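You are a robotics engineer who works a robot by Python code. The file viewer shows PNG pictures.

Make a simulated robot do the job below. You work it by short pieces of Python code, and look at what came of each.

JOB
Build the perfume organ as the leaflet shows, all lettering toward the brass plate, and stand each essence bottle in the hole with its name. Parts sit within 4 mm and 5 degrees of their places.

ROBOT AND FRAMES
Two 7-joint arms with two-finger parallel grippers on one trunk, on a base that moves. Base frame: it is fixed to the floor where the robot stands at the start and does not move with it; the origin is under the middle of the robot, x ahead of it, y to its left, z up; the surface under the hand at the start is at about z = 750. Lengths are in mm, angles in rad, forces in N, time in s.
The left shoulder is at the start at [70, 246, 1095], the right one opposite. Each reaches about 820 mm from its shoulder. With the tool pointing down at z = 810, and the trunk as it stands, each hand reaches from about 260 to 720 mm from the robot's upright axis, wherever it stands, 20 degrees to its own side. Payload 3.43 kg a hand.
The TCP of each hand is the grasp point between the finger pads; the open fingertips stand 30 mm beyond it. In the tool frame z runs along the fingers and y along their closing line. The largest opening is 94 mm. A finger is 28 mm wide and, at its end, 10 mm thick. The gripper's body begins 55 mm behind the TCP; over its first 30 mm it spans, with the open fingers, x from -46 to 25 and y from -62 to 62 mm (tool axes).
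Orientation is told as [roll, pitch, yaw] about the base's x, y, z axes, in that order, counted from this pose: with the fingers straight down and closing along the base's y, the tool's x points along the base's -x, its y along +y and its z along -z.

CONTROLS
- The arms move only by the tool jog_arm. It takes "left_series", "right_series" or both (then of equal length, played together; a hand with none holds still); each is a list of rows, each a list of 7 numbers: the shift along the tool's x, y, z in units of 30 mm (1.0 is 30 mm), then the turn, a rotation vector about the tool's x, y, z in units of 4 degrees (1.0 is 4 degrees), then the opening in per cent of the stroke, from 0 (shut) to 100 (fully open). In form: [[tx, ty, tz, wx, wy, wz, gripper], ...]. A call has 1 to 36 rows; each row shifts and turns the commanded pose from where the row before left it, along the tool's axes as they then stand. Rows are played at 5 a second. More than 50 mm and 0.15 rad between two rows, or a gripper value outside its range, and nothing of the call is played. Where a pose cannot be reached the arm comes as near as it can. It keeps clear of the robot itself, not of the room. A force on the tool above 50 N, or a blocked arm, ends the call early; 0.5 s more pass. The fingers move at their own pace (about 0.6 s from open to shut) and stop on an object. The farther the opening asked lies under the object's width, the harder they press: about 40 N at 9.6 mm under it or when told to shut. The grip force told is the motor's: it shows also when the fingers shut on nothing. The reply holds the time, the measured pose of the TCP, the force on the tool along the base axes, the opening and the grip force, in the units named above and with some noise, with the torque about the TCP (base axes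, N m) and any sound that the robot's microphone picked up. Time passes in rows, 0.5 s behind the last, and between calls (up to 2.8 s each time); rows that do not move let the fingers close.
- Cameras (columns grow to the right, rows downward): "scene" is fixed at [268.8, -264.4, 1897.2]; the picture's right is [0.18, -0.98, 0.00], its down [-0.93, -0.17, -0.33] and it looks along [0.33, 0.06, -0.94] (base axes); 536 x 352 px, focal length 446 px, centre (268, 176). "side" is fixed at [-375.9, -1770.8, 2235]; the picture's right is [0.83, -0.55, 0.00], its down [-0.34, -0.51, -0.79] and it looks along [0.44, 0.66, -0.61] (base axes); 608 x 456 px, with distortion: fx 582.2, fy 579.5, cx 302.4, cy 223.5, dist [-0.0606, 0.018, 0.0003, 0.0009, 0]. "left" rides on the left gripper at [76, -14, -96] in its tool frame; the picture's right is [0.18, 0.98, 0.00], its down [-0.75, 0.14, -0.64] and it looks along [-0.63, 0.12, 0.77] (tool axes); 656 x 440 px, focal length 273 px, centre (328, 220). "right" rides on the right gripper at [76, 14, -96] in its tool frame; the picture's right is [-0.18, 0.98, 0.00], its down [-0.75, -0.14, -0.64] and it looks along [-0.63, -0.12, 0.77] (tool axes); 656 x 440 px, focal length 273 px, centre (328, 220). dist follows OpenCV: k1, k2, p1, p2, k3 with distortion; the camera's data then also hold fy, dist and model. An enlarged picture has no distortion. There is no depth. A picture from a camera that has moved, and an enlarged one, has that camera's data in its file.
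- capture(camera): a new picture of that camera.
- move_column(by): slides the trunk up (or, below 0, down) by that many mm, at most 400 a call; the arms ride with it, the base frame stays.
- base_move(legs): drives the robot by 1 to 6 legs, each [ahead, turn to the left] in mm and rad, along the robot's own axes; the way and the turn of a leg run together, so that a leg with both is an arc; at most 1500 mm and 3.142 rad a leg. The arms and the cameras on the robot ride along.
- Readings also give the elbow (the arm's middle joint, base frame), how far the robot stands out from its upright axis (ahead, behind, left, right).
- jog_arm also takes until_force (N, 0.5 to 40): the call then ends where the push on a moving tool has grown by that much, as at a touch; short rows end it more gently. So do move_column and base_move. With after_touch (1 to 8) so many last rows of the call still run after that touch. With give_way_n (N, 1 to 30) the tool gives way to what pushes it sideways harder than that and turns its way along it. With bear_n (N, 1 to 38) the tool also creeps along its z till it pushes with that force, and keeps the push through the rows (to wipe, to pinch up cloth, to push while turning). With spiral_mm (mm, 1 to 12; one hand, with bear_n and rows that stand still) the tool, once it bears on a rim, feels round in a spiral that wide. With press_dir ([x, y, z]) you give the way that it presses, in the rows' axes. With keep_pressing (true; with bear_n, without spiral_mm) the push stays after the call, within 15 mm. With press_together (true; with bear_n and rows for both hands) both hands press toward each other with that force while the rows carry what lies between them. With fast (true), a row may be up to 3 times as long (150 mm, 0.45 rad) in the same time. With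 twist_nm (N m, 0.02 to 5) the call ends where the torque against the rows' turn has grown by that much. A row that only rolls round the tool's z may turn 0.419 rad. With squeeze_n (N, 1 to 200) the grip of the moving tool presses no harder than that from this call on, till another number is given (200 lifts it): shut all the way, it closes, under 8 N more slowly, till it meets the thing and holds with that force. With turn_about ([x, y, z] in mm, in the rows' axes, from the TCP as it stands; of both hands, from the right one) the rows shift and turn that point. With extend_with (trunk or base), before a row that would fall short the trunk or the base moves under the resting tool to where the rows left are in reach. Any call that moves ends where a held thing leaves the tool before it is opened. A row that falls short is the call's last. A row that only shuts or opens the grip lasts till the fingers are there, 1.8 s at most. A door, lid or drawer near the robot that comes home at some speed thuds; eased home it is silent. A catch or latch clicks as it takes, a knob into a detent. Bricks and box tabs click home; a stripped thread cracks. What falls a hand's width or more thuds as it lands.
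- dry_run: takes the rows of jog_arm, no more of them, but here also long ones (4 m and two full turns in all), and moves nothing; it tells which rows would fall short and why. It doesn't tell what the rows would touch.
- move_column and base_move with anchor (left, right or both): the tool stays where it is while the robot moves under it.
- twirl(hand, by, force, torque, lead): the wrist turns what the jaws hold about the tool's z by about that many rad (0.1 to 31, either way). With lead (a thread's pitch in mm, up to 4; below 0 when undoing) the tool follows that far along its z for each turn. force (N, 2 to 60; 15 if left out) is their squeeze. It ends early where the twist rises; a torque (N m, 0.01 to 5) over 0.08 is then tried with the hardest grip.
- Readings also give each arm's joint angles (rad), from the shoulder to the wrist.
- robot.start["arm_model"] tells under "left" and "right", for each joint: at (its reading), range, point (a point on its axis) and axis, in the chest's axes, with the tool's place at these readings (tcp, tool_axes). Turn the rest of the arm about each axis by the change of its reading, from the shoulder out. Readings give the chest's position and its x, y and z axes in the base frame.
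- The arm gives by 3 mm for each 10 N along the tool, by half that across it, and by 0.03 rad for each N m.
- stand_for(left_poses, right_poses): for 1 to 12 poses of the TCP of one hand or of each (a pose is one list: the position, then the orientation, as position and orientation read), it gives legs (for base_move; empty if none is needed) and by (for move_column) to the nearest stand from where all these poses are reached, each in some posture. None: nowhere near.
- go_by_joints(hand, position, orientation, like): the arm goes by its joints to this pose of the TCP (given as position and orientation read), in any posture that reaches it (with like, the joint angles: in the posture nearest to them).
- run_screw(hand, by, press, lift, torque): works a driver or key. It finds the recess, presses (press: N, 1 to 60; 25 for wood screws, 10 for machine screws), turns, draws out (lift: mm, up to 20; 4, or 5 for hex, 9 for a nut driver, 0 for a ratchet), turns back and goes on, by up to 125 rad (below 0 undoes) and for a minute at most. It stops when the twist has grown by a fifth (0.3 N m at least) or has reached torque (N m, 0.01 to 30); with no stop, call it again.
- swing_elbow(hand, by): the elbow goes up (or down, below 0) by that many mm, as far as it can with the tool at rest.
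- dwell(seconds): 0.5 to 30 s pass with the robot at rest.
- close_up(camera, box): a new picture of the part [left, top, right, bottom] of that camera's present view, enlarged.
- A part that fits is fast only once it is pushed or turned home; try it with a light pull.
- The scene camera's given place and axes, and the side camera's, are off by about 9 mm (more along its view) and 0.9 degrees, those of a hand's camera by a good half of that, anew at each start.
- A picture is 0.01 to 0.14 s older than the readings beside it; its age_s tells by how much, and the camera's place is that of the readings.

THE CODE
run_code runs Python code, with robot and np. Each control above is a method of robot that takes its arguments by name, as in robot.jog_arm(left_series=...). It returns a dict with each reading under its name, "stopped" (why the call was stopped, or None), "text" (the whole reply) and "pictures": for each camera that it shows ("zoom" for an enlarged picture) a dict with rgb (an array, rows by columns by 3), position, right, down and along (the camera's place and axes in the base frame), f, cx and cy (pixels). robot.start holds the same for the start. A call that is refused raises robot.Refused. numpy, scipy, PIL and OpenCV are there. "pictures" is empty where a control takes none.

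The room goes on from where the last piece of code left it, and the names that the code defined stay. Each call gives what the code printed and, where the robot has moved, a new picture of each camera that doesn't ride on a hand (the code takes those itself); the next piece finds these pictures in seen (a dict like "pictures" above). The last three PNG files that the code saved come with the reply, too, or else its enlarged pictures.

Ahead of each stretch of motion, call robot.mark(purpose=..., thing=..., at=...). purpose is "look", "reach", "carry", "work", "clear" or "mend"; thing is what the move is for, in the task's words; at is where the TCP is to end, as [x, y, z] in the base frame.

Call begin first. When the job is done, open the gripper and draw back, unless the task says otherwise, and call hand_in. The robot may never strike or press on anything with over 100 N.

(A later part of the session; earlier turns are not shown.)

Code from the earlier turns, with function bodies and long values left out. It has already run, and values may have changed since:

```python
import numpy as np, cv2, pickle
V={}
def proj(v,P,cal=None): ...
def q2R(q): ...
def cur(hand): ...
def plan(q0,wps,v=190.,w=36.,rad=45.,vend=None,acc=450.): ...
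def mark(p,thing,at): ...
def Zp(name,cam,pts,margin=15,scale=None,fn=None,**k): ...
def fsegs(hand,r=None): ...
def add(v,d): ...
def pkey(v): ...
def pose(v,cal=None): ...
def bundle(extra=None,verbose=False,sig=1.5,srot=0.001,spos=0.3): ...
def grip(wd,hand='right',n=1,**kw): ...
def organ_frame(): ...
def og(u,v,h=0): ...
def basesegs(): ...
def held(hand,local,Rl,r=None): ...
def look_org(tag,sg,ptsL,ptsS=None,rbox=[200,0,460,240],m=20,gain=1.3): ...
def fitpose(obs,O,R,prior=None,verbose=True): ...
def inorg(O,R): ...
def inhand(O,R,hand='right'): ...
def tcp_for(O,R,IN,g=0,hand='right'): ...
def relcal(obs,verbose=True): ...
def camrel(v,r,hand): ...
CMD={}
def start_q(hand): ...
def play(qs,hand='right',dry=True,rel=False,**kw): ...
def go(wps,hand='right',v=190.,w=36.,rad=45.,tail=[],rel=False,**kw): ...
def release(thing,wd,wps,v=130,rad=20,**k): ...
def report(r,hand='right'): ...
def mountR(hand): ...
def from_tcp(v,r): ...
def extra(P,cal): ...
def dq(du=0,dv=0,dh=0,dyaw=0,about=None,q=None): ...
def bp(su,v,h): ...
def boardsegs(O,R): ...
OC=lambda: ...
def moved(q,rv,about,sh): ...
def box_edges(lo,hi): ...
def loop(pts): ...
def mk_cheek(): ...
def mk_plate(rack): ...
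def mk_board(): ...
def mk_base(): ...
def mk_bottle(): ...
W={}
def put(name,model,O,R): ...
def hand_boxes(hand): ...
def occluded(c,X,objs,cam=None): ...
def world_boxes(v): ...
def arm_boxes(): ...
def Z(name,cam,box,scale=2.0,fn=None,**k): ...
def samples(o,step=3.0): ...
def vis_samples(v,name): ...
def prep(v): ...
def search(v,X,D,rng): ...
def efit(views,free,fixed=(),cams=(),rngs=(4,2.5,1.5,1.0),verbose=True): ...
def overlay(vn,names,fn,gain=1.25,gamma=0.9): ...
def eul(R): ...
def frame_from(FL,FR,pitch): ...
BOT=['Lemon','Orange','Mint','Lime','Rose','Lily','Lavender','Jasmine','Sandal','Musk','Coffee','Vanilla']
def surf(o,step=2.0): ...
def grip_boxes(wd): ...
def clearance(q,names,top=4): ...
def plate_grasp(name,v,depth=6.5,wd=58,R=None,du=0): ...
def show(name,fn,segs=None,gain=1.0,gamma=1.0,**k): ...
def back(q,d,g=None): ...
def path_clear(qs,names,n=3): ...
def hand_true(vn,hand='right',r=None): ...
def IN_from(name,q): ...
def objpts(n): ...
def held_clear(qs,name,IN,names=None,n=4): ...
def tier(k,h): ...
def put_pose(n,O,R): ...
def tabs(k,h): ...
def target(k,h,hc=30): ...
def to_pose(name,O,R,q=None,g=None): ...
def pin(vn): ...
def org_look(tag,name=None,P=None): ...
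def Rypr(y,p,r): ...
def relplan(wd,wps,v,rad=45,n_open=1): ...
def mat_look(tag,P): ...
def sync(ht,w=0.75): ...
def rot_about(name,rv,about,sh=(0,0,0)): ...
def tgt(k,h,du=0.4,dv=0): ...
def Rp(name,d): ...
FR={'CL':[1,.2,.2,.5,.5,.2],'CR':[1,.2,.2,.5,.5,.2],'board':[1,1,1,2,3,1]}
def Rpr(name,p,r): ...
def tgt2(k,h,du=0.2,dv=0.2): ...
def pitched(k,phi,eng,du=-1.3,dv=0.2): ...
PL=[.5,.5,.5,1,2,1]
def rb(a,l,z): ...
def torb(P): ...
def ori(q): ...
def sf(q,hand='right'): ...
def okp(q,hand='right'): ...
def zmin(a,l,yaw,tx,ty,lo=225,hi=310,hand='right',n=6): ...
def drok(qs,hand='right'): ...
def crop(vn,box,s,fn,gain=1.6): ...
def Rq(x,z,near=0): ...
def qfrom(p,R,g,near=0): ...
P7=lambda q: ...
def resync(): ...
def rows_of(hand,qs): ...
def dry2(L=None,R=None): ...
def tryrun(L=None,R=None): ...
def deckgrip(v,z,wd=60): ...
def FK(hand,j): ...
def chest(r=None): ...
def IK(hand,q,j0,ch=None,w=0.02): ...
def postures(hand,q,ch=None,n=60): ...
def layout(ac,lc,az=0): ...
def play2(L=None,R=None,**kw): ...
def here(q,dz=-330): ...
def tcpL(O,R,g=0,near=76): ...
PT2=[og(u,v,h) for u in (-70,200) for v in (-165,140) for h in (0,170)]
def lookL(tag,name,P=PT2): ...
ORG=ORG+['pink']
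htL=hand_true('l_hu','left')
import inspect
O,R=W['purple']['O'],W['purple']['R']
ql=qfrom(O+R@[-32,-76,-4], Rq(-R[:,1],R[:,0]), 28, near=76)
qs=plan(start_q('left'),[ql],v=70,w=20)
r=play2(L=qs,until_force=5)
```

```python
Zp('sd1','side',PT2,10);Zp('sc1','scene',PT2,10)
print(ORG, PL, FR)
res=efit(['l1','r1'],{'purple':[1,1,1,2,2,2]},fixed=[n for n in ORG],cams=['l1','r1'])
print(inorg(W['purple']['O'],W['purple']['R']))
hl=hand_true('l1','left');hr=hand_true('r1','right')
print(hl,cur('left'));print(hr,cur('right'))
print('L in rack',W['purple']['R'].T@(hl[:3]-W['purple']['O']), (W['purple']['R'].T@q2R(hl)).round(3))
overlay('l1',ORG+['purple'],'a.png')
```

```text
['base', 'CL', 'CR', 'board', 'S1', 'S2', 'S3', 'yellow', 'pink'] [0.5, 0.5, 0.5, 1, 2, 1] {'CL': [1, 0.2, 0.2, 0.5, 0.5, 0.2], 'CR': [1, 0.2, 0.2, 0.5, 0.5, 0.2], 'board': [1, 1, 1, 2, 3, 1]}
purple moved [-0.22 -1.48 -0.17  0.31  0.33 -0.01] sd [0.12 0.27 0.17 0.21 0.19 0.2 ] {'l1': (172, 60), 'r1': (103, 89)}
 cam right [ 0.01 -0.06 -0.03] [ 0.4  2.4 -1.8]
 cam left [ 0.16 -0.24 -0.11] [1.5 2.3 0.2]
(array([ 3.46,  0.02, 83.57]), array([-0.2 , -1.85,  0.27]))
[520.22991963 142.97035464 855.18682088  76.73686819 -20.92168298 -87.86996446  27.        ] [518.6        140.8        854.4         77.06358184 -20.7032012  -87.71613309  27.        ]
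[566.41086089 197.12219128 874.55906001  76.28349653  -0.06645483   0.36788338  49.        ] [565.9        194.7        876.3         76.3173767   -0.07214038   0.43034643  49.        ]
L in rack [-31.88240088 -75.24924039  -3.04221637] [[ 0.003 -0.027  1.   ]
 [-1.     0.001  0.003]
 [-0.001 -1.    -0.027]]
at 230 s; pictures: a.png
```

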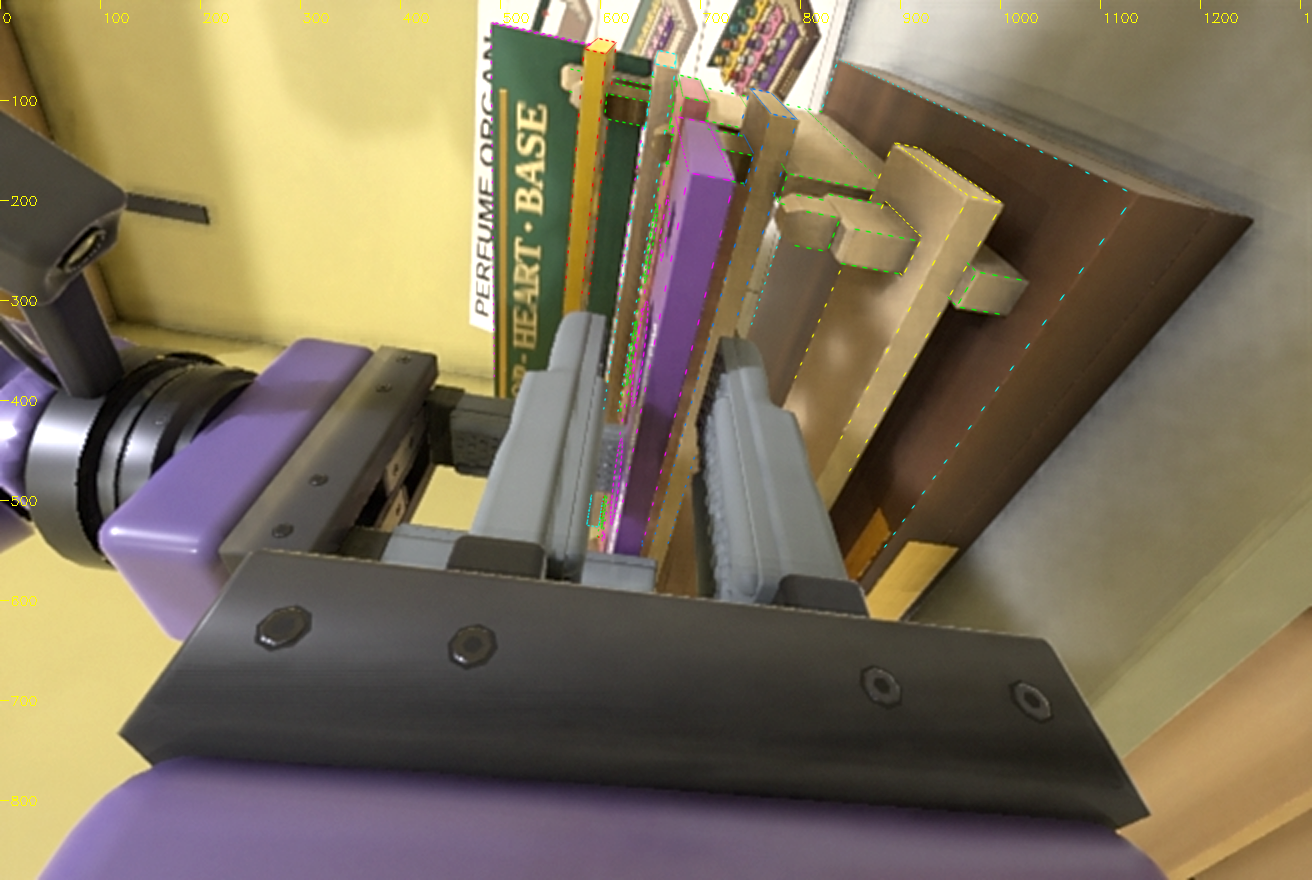

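```python
r=grip(0,hand='left',squeeze_n=200)
CMD['left'][6]=0
print(r['left_grip_width'],r['left_finger_force'],r['right_ft_force'],r['left_ft_force'])
Z('l1','left',[0,0,656,440],2.0);Z('r1','right',[0,0,656,440],2.0)
res=efit(['l1','r1'],{'purple':[1,1,1,2,2,2]},fixed=[n for n in ORG],cams=['l1','r1'])
print(inorg(W['purple']['O'],W['purple']['R']))
hl=hand_true('l1','left');hr=hand_true('r1','right')
INL=IN_from('purple',hl);print(INL)
print(hl,cur('left'));print(hr,cur('right'))
overlay('l1',ORG+['purple'],'a.png')
print({k:(v if k in('O',) else (len(v) if hasattr(v,'__len__') else v)) for k,v in W['Lemon'].items()}, W['Lemon'].get('boxes'))
for k,v in W['Lemon'].items():
    if k not in('edges',): print(k,v)
```

```text
t=230.8 q=[518.8, 140.8, 854.1, 77.06, -20.68, -87.6, 6.7] F=[0.7, 0.0, 0.5] mean=[-0.21, -0.17, -0.14] T=[-0.09, 0.1, 0.0] gf=39.7 j=[1.76, -0.02, 0.66, 1.96, -1.04, 1.53, 0.54] el=[255.1, 369.3, 1124.9] stop=
6.7 39.7 [0.0, -0.3, -0.4] [0.7, 0.0, 0.5]
purple moved [-0.36 -0.43 -0.01  0.12  0.03  0.14] sd [0.2  0.39 0.17 0.22 0.21 0.39] {'l1': (70, 67), 'r1': (104, 86)}
 cam left [ 0.01 -0.17 -0.11] [1.4 2.4 0.6]
 cam right [ 0.04 -0.06 -0.03] [ 0.5  2.3 -1.9]
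(array([ 3.57,  0.05, 83.71]), array([-0.56, -2.29,  0.26]))
(array([-75.10808412,  -4.37007691,  32.03263249]), array([[ 0.00345632, -0.99998181, -0.00494333],
       [-0.03675542,  0.00481298, -0.9993127 ],
       [ 0.99931831,  0.00363564, -0.03673812]]))
[520.35344431 143.00399334 855.04524393  76.90312496 -20.88100232 -87.72561321   6.7       ] [518.8        140.8        854.1         77.06289347 -20.67792972 -87.60435978   6.7       ]
[566.53529684 197.15313671 874.60794061  76.28815578   0.05601258   0.23636357  49.        ] [565.9        194.8        876.4         76.31783507   0.01209235   0.29190189  49.        ]
{'boxes': 2, 'edges': 0, 'bottle': True, 'O': array([ 680.24929164, -340.40373797,  838.03522535]), 'R': 3} [([-9, -9, -20], [9, 9, 0]), ([-12, -12, -79.5], [12, 12, -24])]
boxes [([-9, -9, -20], [9, 9, 0]), ([-12, -12, -79.5], [12, 12, -24])]
bottle True
O [ 680.24929164 -340.40373797  838.03522535]
R [[ 1.          0.         -0.00000246]
 [-0.          1.         -0.00000254]
 [ 0.00000246  0.00000254  1.        ]]
at 231 s; pictures: scene, side, a.png
```

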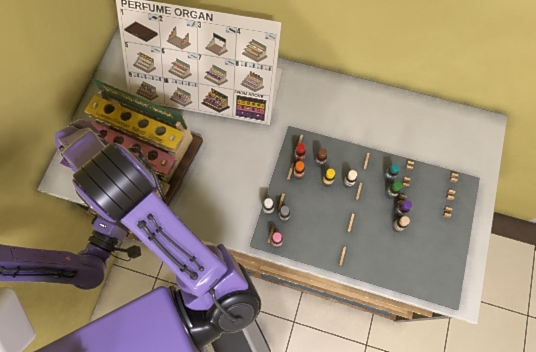

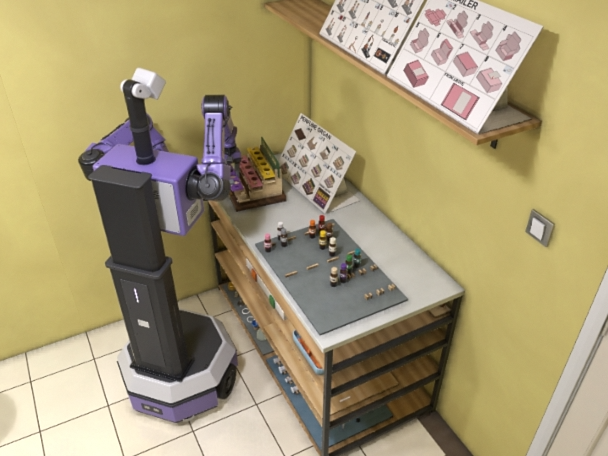

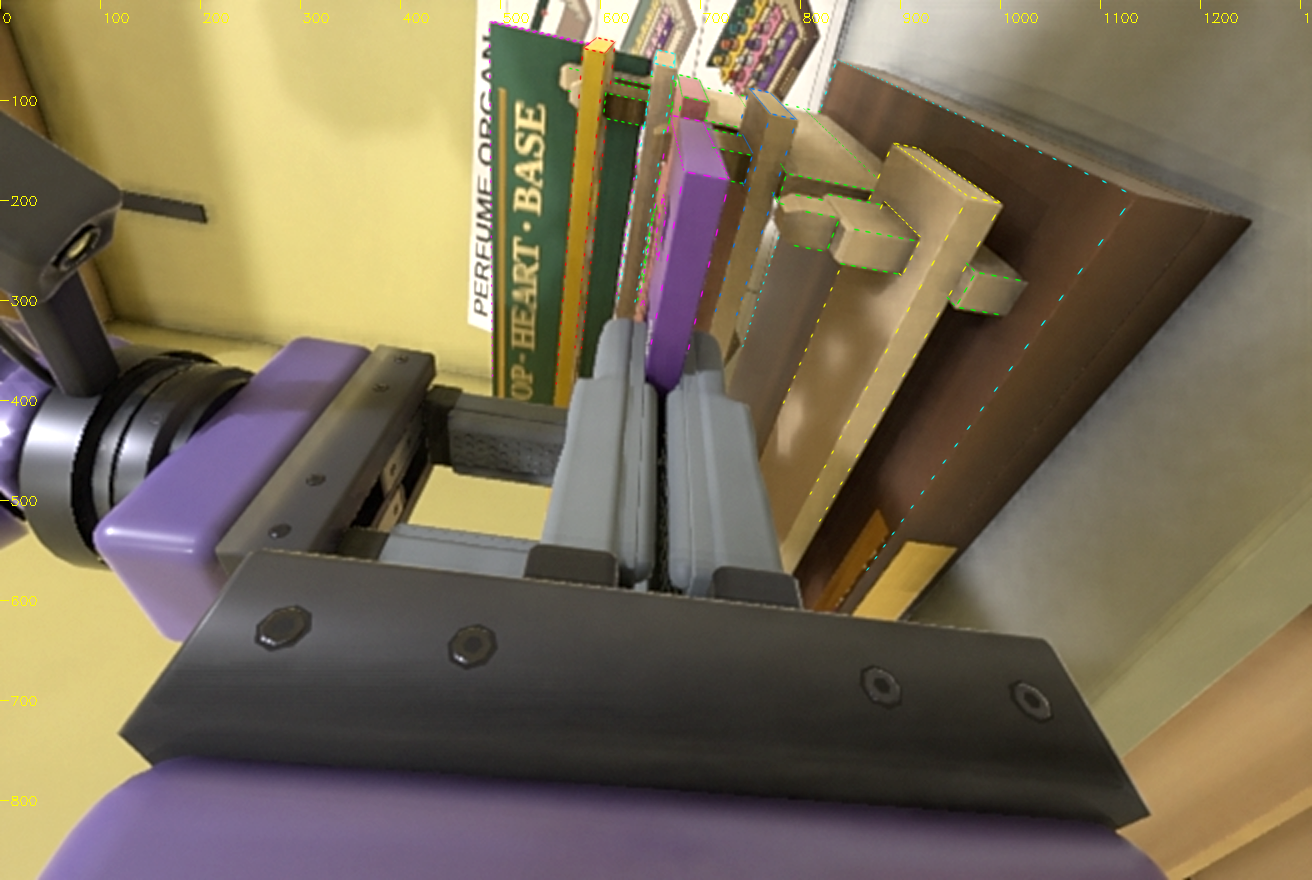

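```python
Rl=INL[1].copy()
n=np.array([0,-1.,0]);x=Rl[:,0]-n*(Rl[:,0]@n);x/=np.linalg.norm(x)
INL=(np.array([INL[0][0],-4.0,INL[0][2]]),np.c_[x,np.cross(n,x),n]);print(INL)
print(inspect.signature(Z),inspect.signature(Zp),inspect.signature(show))
Z('sA','scene',[285,135,365,195],12)
Z('sB','side',[295,205,345,260],12)
for k in ('sA','sB'): print({a:(b.shape if hasattr(b,'shape') and b.ndim>1 else b) for a,b in V[k].items()})
show('sA','a.png');show('sB','b.png')
```

```text
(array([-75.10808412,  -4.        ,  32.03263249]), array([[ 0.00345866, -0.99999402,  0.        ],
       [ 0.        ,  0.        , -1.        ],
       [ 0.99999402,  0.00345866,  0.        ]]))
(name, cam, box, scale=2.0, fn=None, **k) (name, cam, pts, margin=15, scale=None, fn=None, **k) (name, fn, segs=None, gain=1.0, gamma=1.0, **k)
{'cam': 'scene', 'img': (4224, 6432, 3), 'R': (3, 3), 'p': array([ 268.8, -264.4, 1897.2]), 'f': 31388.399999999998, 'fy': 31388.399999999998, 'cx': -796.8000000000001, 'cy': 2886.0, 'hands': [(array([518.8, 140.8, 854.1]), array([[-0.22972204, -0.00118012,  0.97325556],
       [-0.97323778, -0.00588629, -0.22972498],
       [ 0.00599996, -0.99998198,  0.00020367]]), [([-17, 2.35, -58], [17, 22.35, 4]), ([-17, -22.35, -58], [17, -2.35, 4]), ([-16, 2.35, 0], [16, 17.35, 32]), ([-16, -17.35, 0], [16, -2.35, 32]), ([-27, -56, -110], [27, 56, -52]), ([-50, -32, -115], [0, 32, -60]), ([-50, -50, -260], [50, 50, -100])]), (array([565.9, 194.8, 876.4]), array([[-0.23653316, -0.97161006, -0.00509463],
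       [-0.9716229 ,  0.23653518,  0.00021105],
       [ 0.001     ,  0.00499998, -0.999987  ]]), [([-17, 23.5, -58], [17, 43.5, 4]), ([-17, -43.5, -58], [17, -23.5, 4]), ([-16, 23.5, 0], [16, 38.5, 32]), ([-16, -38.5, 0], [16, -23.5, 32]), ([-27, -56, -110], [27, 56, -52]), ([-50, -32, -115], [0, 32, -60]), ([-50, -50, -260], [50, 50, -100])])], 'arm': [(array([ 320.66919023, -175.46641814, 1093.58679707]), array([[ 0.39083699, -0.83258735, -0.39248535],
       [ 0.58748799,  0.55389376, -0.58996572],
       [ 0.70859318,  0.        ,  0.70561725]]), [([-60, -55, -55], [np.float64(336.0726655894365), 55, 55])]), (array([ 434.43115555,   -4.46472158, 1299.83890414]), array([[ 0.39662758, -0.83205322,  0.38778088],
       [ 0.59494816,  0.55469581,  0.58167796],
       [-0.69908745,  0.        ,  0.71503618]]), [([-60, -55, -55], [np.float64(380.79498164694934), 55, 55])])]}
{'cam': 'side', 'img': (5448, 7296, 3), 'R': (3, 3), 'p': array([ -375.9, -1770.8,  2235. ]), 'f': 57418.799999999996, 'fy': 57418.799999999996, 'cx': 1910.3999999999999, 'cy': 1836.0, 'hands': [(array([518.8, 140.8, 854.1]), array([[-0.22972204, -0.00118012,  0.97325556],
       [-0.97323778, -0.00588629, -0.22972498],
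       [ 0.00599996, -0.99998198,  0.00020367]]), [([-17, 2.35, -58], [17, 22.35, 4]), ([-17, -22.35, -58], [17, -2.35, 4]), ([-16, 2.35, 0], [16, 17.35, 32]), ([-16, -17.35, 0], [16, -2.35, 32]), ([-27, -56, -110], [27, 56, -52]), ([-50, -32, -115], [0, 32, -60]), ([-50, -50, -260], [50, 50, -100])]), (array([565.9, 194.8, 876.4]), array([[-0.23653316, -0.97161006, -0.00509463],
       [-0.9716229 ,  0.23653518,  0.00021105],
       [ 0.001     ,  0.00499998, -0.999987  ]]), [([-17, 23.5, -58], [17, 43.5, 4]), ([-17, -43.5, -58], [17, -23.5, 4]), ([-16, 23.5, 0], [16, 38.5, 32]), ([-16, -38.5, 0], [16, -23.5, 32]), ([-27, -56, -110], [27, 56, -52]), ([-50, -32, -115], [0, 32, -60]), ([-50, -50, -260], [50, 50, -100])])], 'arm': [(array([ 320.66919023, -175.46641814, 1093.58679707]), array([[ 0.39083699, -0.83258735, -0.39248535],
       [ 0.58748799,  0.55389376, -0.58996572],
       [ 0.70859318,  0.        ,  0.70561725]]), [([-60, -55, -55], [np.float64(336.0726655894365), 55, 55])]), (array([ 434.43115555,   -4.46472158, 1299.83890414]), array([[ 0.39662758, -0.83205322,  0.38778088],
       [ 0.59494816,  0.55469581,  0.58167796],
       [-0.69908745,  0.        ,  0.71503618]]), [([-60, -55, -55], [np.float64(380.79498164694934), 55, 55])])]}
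at 231 s; pictures: 937_zoom.png, 938_zoom.png
```

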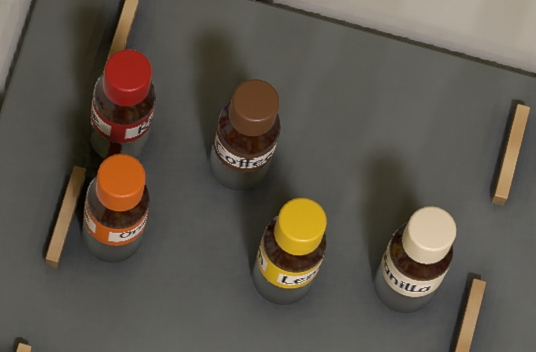

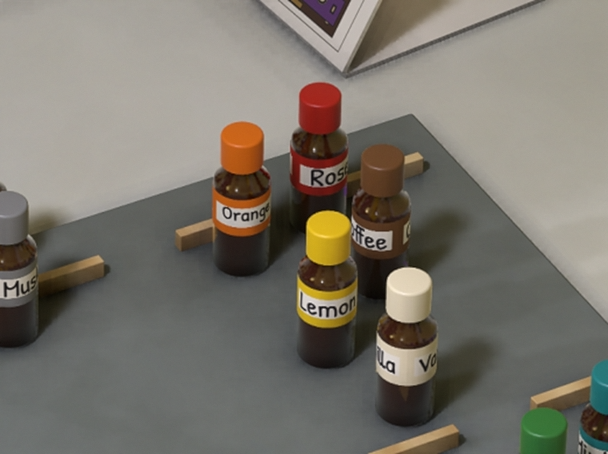

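```python
import cv2
from PIL import Image, ImageDraw
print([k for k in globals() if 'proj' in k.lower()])
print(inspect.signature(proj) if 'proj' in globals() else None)
print(BOT)
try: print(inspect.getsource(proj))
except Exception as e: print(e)
for k in ['sA','sB']: del V[k]
```

```text
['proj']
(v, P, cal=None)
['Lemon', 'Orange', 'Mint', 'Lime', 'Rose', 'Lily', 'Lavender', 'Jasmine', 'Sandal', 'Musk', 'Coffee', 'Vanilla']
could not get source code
at 231 s; pictures: none, as the robot has not moved
```

```python
def bpts(n,O=None):
    O=W[n]['O'] if O is None else O
    return np.array([O+[a,b,c] for a in(-16,16) for b in(-16,16) for c in(-80,0)])
AZ=np.arange(-360,0,0.5)
def unwrap(vn,O,hs=np.arange(-24,-60,-0.25),az=AZ,r=14.1,lim=78):
    v=V[vn];A,H=np.meshgrid(np.radians(az),hs)
    P=np.stack([O[0]+r*np.cos(A),O[1]+r*np.sin(A),O[2]+H],-1).reshape(-1,3)
    uv=np.array(proj(v,P))[:,:2].reshape(*A.shape,2).astype(np.float32)
    im=cv2.remap(np.ascontiguousarray(v['img']).astype(np.uint8),uv[...,0],uv[...,1],cv2.INTER_LINEAR)
    d=v['p']-O;a0=np.degrees(np.arctan2(d[1],d[0]))
    m=np.abs((az-a0+180)%360-180)>lim
    im[:,m]=0
    return im,a0
def strip(im,label,az=AZ):
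    I=Image.fromarray(im);d=ImageDraw.Draw(I)
    for a in range(int(az[0]),int(az[-1]),30):
        x=(a-az[0])*2;d.line([x,0,x,8],fill=(255,255,0));d.text((x+2,8),str(a),fill=(255,255,0))
    d.text((2,im.shape[0]-12),label,fill=(0,255,255));return np.array(I)
rows=[]
for n in BOT:
    Zp('ua','scene',bpts(n),6,scale=1.5);Zp('ub','side',bpts(n),6,scale=1.5)
    a,a0=unwrap('ua',W[n]['O']);b,b0=unwrap('ub',W[n]['O'])
    az=AZ
    rows.append(np.hstack([strip(a,n+' scene %.0f'%a0)[:,120:640],strip(b,n+' side %.0f'%b0)[:,300:700]]))
    print(n,round(a0),round(b0))
Image.fromarray(np.vstack(rows[:6])).save('a.png');Image.fromarray(np.vstack(rows[6:])).save('b.png')
```

```text
Lemon 170 -126
Orange -179 -125
Mint 152 -131
Lime 149 -130
Rose -179 -126
Lily -168 -121
Lavender 143 -129
Jasmine -173 -120
Sandal 140 -128
Musk -176 -122
Coffee 174 -127
Vanilla 162 -128
at 231 s; pictures: a.png, b.png
```

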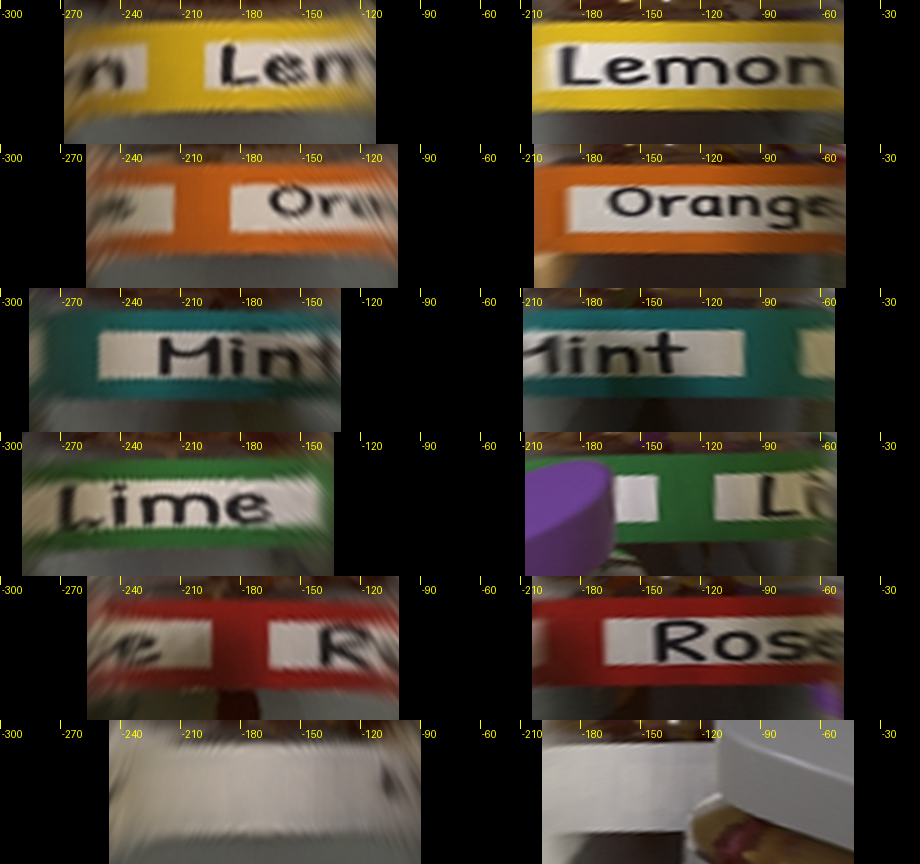

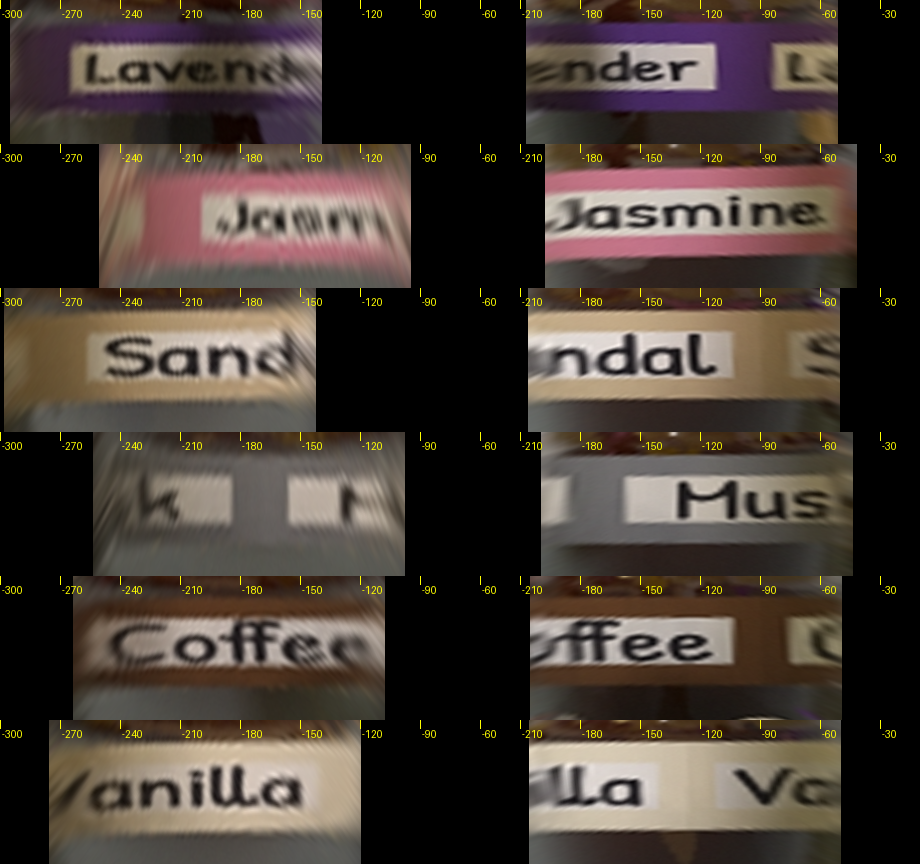

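```python
NAZ=dict(Lemon=-122.5,Orange=-109,Mint=-174,Lime=-37,Rose=-91,Lily=-86,Lavender=-188,Jasmine=-123.5,Sandal=-180,Musk=-81,Coffee=-180,Vanilla=-37)
DEL={n:((-13.85-a+60)%180)-60 for n,a in NAZ.items()};print(DEL)
HOLE={n:(2-i//4,[75,25,-25,-75][i%4]) for i,n in enumerate(BOT)}
for n in ('yellow','pink'): print(n,inorg(W[n]['O'],W[n]['R']))
print(inorg(*tgt2(0,35)),inorg(*tgt2(1,35)),inorg(*tgt2(2,35)))
print(robot.start['arm_model']['right'])
```

```text
{'Lemon': 108.65, 'Orange': 95.15, 'Mint': -19.849999999999994, 'Lime': 23.150000000000006, 'Rose': 77.15, 'Lily': 72.15, 'Lavender': -5.849999999999994, 'Jasmine': 109.65, 'Sandal': -13.849999999999994, 'Musk': 67.15, 'Coffee': -13.849999999999994, 'Vanilla': 23.150000000000006}
yellow (array([145.67,   0.04, 117.57]), array([0.03, 0.29, 0.11]))
pink (array([87.08,  0.51, 82.73]), array([ 0.15, -0.55,  0.33]))
(array([29.11, -0.03, 47.3 ]), array([0. , 0. , 0.2])) (array([87.47, -0.06, 82.1 ]), array([0.  , 0.  , 0.25])) (array([145.84,  -0.1 , 116.9 ]), array([0. , 0. , 0.3]))
{'at': [2.95694, -0.01501, -0.27297, 1.77587, 0.47106, -1.41075, 0.11118], 'range': [[-1.15192, 2.96706], [-0.40143, 2.56563], [-2.56563, 2.56563], [0.03491, 2.51327], [-2.86234, 2.86234], [-2.86234, 2.86234], [-3.00197, 3.00197]], 'point': [[69.8, -177.0, 0.1], [69.8, -246.2, 0.1], [85.8, -244.9, 85.5], [151.0, -249.8, 279.6], [257.4, -279.6, 267.6], [459.8, -340.3, 183.6], [459.9, -340.3, 128.6]], 'axis': [[0.0, -1.0, 0.0001], [0.983, 0.0, -0.1834], [0.1834, 0.015, 0.9829], [0.2624, 0.9629, -0.0637], [0.8902, -0.267, -0.3692], [0.0964, -0.8607, -0.4999], [0.0005, -0.0002, -1.0]], 'slides': [False, False, False, False, False, False, False], 'tcp': [459.9, -340.4, -6.4], 'tool_axes': [[-1.0, -0.0001, -0.0005], [-0.0001, 1.0, -0.0002], [0.0005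, -0.0002, -1.0]]}
at 231 s; pictures: none, as the robot has not moved
```

```python
SH=np.array([321.,-175.5])
GD=13.5   # TCP above the cap top when gripping
def pickq(n,yaw,dz=0,g=36,tilt=(0,0)):
    q=np.array([0,0,0,yaw,*tilt,g],float);z=q2R(q)[:,2]
    q[:3]=W[n]['O']+[0,0,-8]-z*(GD+8)+[0,0,dz];return q
def mid(qa,qb,z,f=0.5,rmin=375,g=None):
    q=qa+(qb-qa)*f;d=q[:2]-SH;r=np.linalg.norm(d)
    if r<rmin:q[:2]=SH+d/r*rmin
    q[2]=z
    if g is not None:q[6]=g
    return q
def up(q,dz,g=None):
    q=np.array(q,float).copy();q[2]+=dz
    if g is not None:q[6]=g
    return q
sync(hr,0.8)
q0=start_q('right');qo=q0.copy();qo[6]=58
qp=pickq('Lemon',76-DEL['Lemon'],28)
a=up(qo,70);b=up(qp,45)
wps=[a,mid(a,b,975,0.3,g=46),mid(a,b,965,0.65,g=36),b,qp]
QR=[qo,qo]+list(plan(qo,wps,v=230,w=38,rad=50))
print(len(QR));print(np.array(QR).round(0))
print(path_clear(QR[2:],[k for k in W if k not in('purple',)]))
CMD['left'][:6]=0.2*CMD['left'][:6]+0.8*hl[:6]
qh=tcpL(*tgt2(0,41.8+8+11));print(start_q('left'),qh)
QL=[start_q('left')]*6+list(plan(start_q('left'),[qh],v=50,w=15))
print(held_clear(QL,'purple',INL,names=ORG))
print(tryrun(L=QL,R=QR))
```

```text
21
[[ 567.  197.  874.   76.    0.    0.   58.]
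 [ 567.  197.  874.   76.    0.    0.   58.]
 [ 567.  197.  883.   76.    0.    0.   58.]
 [ 567.  196.  909.   76.    0.    0.   58.]
 [ 575.  176.  943.   72.    0.    0.   56.]
 [ 587.  143.  956.   64.    0.    0.   54.]
 [ 599.  109.  963.   57.    0.    0.   51.]
 [ 611.   76.  969.   49.    0.    0.   48.]
 [ 624.   40.  973.   42.    0.    0.   46.]
 [ 638.    3.  973.   34.    0.    0.   44.]
 [ 653.  -36.  971.   27.    0.    0.   42.]
 [ 667.  -75.  969.   20.    0.    0.   40.]
 [ 682. -114.  967.   12.    0.    0.   38.]
 [ 690. -152.  963.    5.    0.    0.   37.]
 [ 692. -190.  956.   -3.    0.    0.   36.]
 [ 689. -227.  948.  -10.    0.    0.   36.]
 [ 686. -265.  940.  -18.    0.    0.   36.]
 [ 683. -302.  933.  -25.    0.    0.   36.]
 [ 681. -335.  913.  -32.    0.    0.   36.]
 [ 680. -340.  888.  -33.    0.    0.   36.]
 [ 680. -340.  880.  -33.    0.    0.   36.]]
[((13.7, 'Lemon', 'tip+'), 18), ((18.7, 'pink', 'tip-'), 0), ((21.4, 'Lemon', 'tip+'), 17)]
[520.21837389 142.78498926 854.9920273   76.83826746 -20.89581203 -87.76179569   0.        ] [545.0519263  136.88498304 844.51740704  76.55182888 -20.93091098 -87.53226243   0.        ]
[(8.0, 'pink', 9), (10.7, 'CL', 9), (11.3, 'CR', 9), (12.3, 'S2', 9)]
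every row is in reach
at 231 s; pictures: scene, side
```

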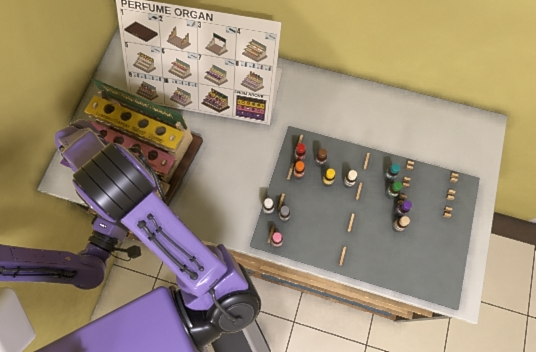

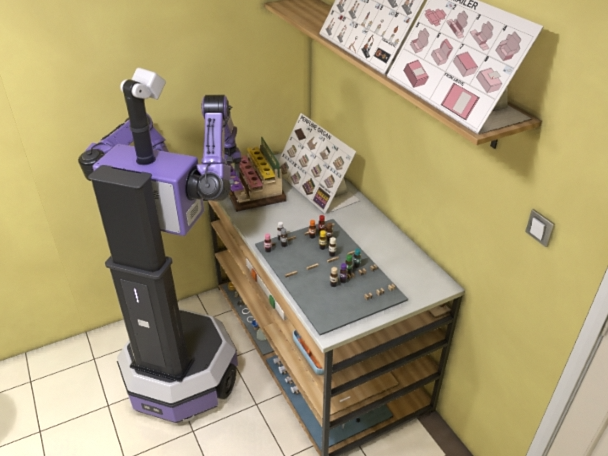

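```python
mark('clear','purple rack',q0[:3])
grip(58);CMD['right'][6]=58
QR=list(plan(qo,wps,v=230,w=38,rad=50))
QL=[start_q('left')]*4+list(plan(start_q('left'),[qh],v=50,w=15))
mark('carry','purple rack',qh[:3])
r=play2(L=QL,R=QR)
vs=lookL('p','purple')
efit(vs,{'purple':[1,1,1,2,2,2]},fixed=ORG,cams=[vs[0]])
print(inorg(W['purple']['O'],W['purple']['R']));print(inorg(*tgt2(0,41.8+8+11)))
hl=hand_true(vs[0],'left');print(hl,cur('left'));print(IN_from('purple',hl))
overlay(vs[0],ORG+['purple'],'a.png');overlay(vs[1],ORG+['purple'],'b.png');overlay(vs[2],ORG+['purple'],'c.png')
```

```text
t=231.4 q=[566.0, 194.8, 876.4, 76.32, 0.01, 0.29, 58.1] F=[-0.4, 0.1, 0.1] mean=[0.53, -0.1, -0.21] T=[-0.02, 0.0, -0.03] gf=0.1 j=[2.48, -0.2, 0.25, 1.75, 0.22, -0.83, -0.14] el=[434.9, -4.6, 1299.3] stop=
t=235.7 q=[543.9, 135.1, 844.9, 77.01, -20.72, -87.77, 6.7] F=[0.1, 0.2, -0.7] mean=None T=[-0.08, -0.02, 0.03] gf=39.9 j=[1.72, -0.07, 0.67, 1.84, -1.01, 1.47, 0.58] el=[265.2, 359.9, 1113.9] stop=
   err [-1.15 -1.78  0.38  0.45  0.21 -0.24]
t=235.7 q=[679.7, -343.0, 880.8, -32.95, 0.08, 0.02, 36.5] F=[0.3, -0.6, -0.4] mean=None T=[0.02, -0.02, 0.01] gf=0.0 j=[2.71, 0.4, -1.06, 1.96, 0.51, -0.76, 0.09] el=[498.4, -206.4, 1321.5] stop=
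   err [-0.55 -2.6   1.26 -0.3   0.08  0.02]
purple moved [-0.03 -0.47 -0.18  1.74  2.2  -0.02] sd [0.07 0.3  0.05 0.08 0.13 0.19] {'lp': (80, 78), 'sdp': (85, 84), 'scp': (321, 75)}
 cam left [-0.01 -0.13 -0.12] [ 1.9  2.1 -0.1]
(array([29.91,  0.28, 73.18]), array([-0.31, -0.66,  0.19]))
(array([29.11, -0.03, 73.1 ]), array([0. , 0. , 0.2]))
[545.96634185 136.93930063 845.07460983  76.87110615 -20.9242743  -87.85780131   6.7       ] [543.9        135.1        844.9         77.00644692 -20.71611735 -87.77195459   6.7       ]
(array([-75.10358309,  -3.69685726,  32.05012403]), array([[ 0.00458506, -0.99998912, -0.0008625 ],
       [-0.00596068,  0.00083516, -0.99998189],
       [ 0.99997172,  0.00459012, -0.00595679]]))
at 236 s; pictures: scene, side, a.png, b.png, c.png
```

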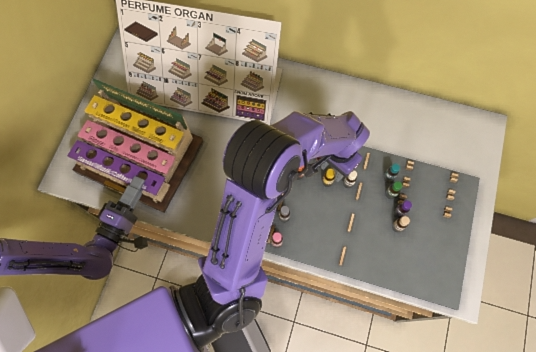

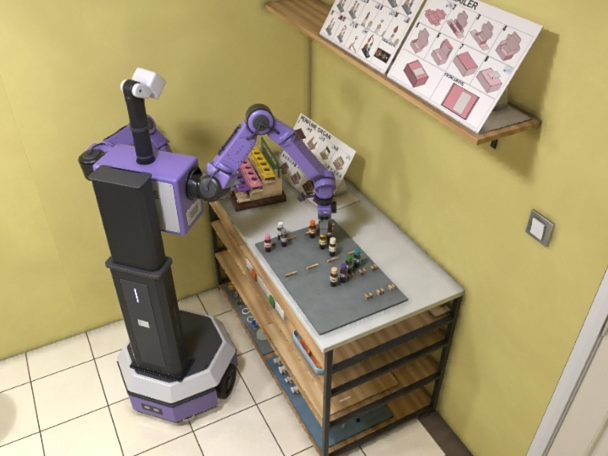

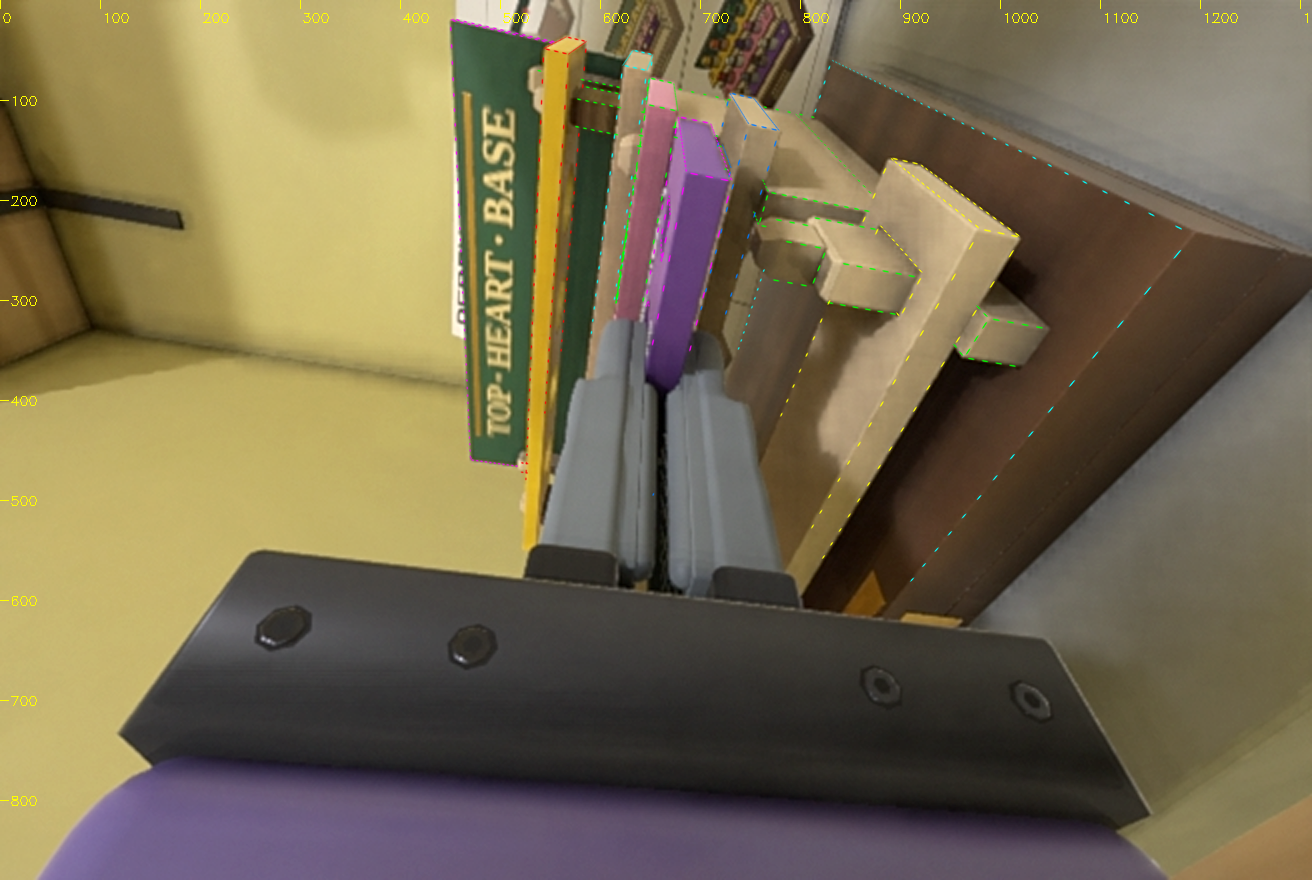

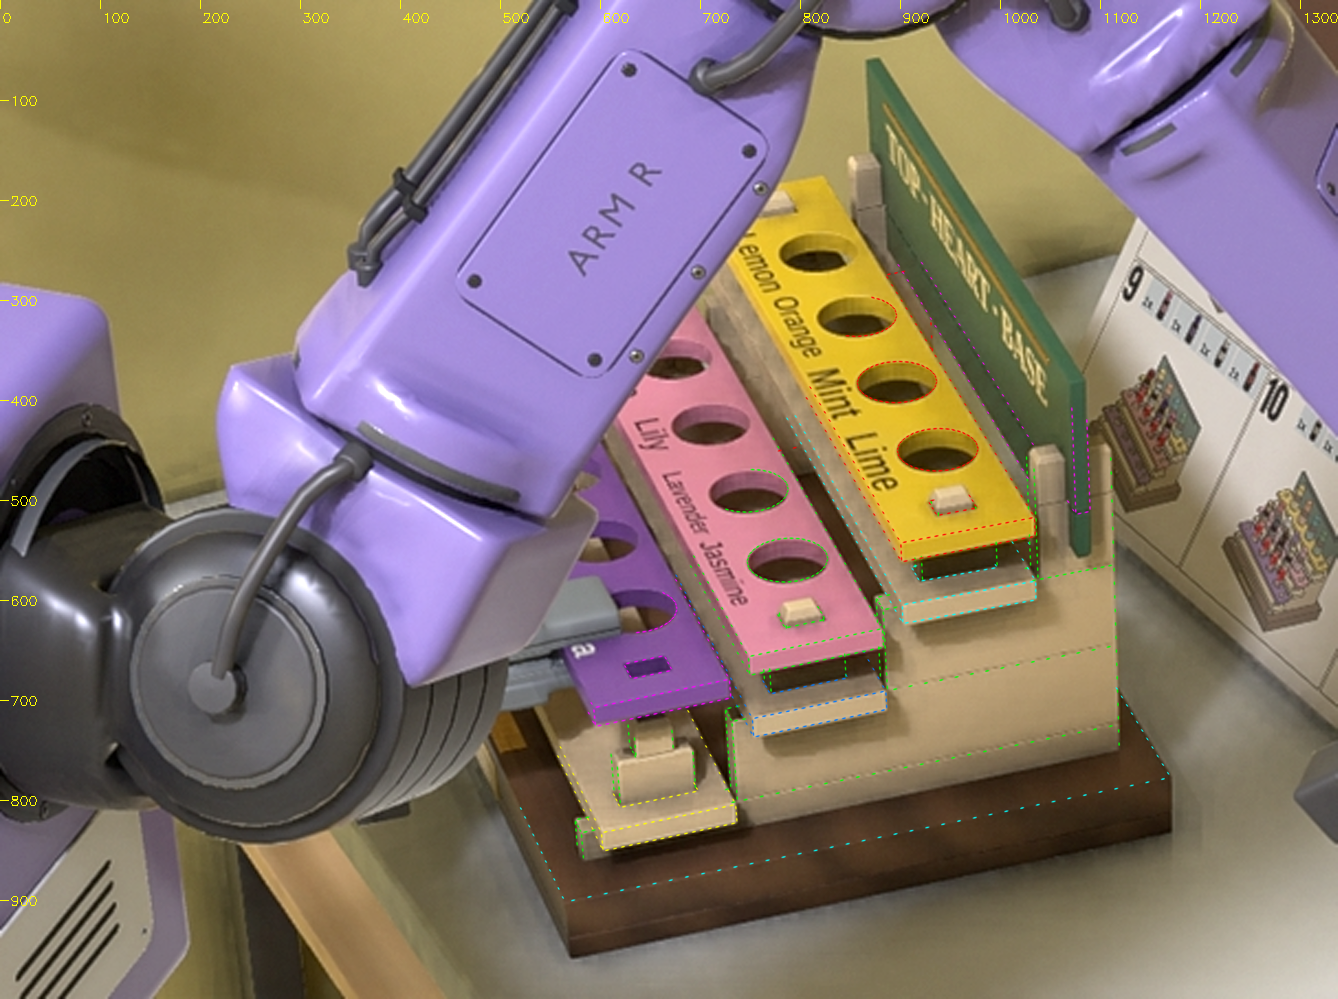

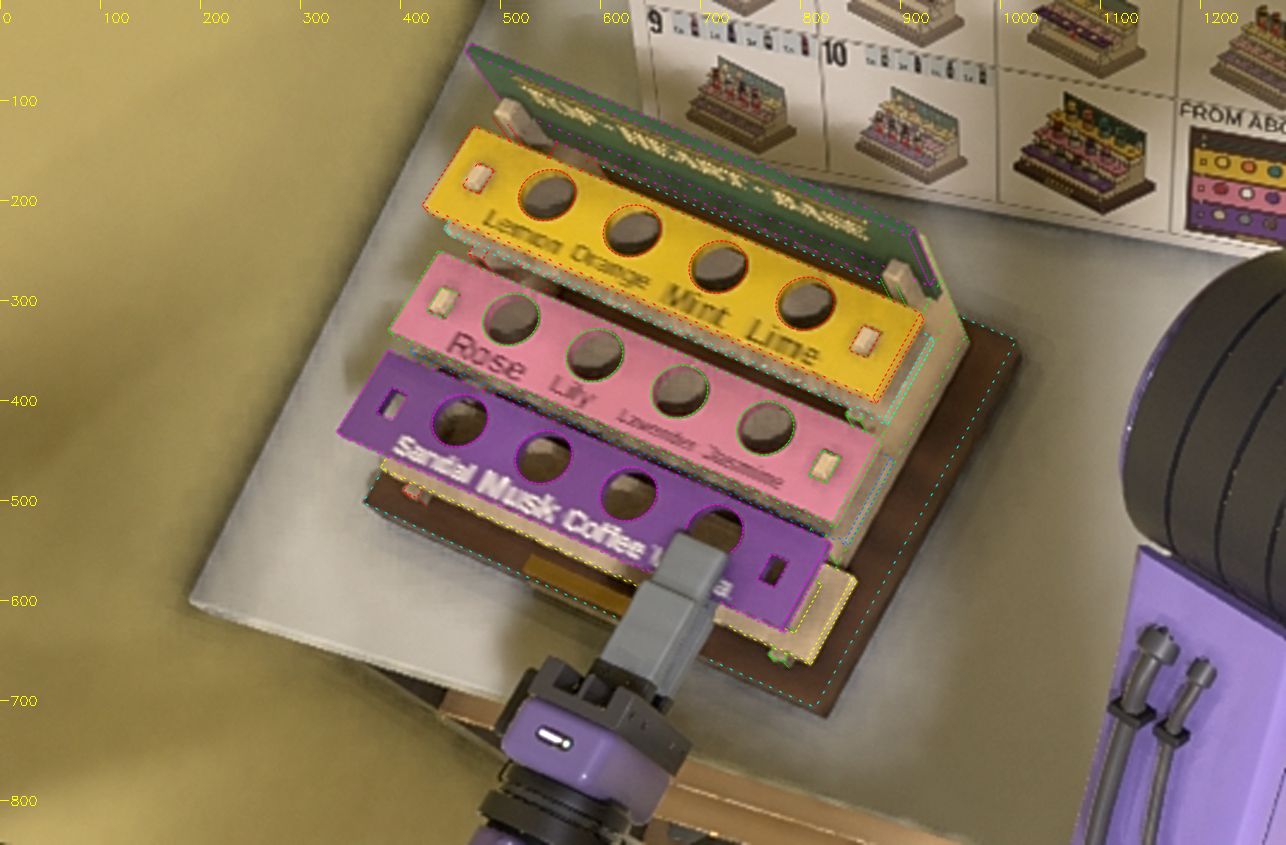

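```python
q1=to_pose('purple',*tgt2(0,41.8+8+3,du=0.3,dv=0.5),q=start_q('left'))
q2=to_pose('purple',*tgt2(0,34.6,du=0.3,dv=0.5),q=start_q('left'))
print(start_q('left'),q1,q2)
QL=plan(start_q('left'),[q1,q2],v=25,w=10,rad=3)
mark('carry','purple rack',q2[:3])
r=play2(L=QL,until_force=5)
print(r['stopped'])
vs=lookL('p','purple')
efit(vs,{'purple':[1,1,1,2,2,2]},fixed=ORG,cams=[vs[0]])
print(inorg(W['purple']['O'],W['purple']['R']))
hl=hand_true(vs[0],'left');print(hl,cur('left'));print(IN_from('purple',hl))
overlay(vs[0],ORG+['purple'],'a.png');overlay(vs[1],ORG+['purple'],'b.png');overlay(vs[2],ORG+['purple'],'c.png')
```

```text
[545.0519263  136.88498304 844.51740704  76.55182888 -20.93091098 -87.53226243   0.        ] [544.33874885 137.06388291 836.3981821   76.2502873  -20.75627627 -86.89881454   0.        ] [544.33874885 137.06388291 818.1981821   76.2502873  -20.75627627 -86.89881454   0.        ]
t=237.3 q=[542.9, 134.5, 820.0, 76.38, -20.71, -87.36, 6.7] F=[-0.4, -0.5, 0.7] mean=None T=[-0.09, -0.01, -0.05] gf=40.1 j=[1.65, -0.1, 0.63, 1.78, -1.04, 1.48, 0.58] el=[269.2, 351.6, 1095.6] stop=
   err [-1.44 -2.56  1.8   0.13  0.05 -0.46]
None
purple moved [ 0.08 -0.22 -0.13  2.28  2.84 -1.12] sd [0.07 0.3  0.05 0.08 0.12 0.2 ] {'lp': (72, 83), 'sdp': (101, 80), 'scp': (312, 75)}
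 cam left [ 0.04 -0.2  -0.14] [ 2.4  2.6 -1.6]
(array([29.72,  0.04, 47.72]), array([ 0.37, -0.  ,  0.18]))
[545.50836809 136.83418964 818.8013453   76.14733229 -20.9747806  -87.49056898   6.7       ] [542.9        134.5        820.          76.37635959 -20.71110079 -87.36100774   6.7       ]
(array([-75.16407721,  -3.86901276,  32.14310876]), array([[ 0.00319274, -0.9999949 , -0.00004019],
       [-0.00063769,  0.00003815, -0.9999998 ],
       [ 0.9999947 ,  0.00319277, -0.00063757]]))
at 237 s; pictures: scene, side, a.png, b.png, c.png
```

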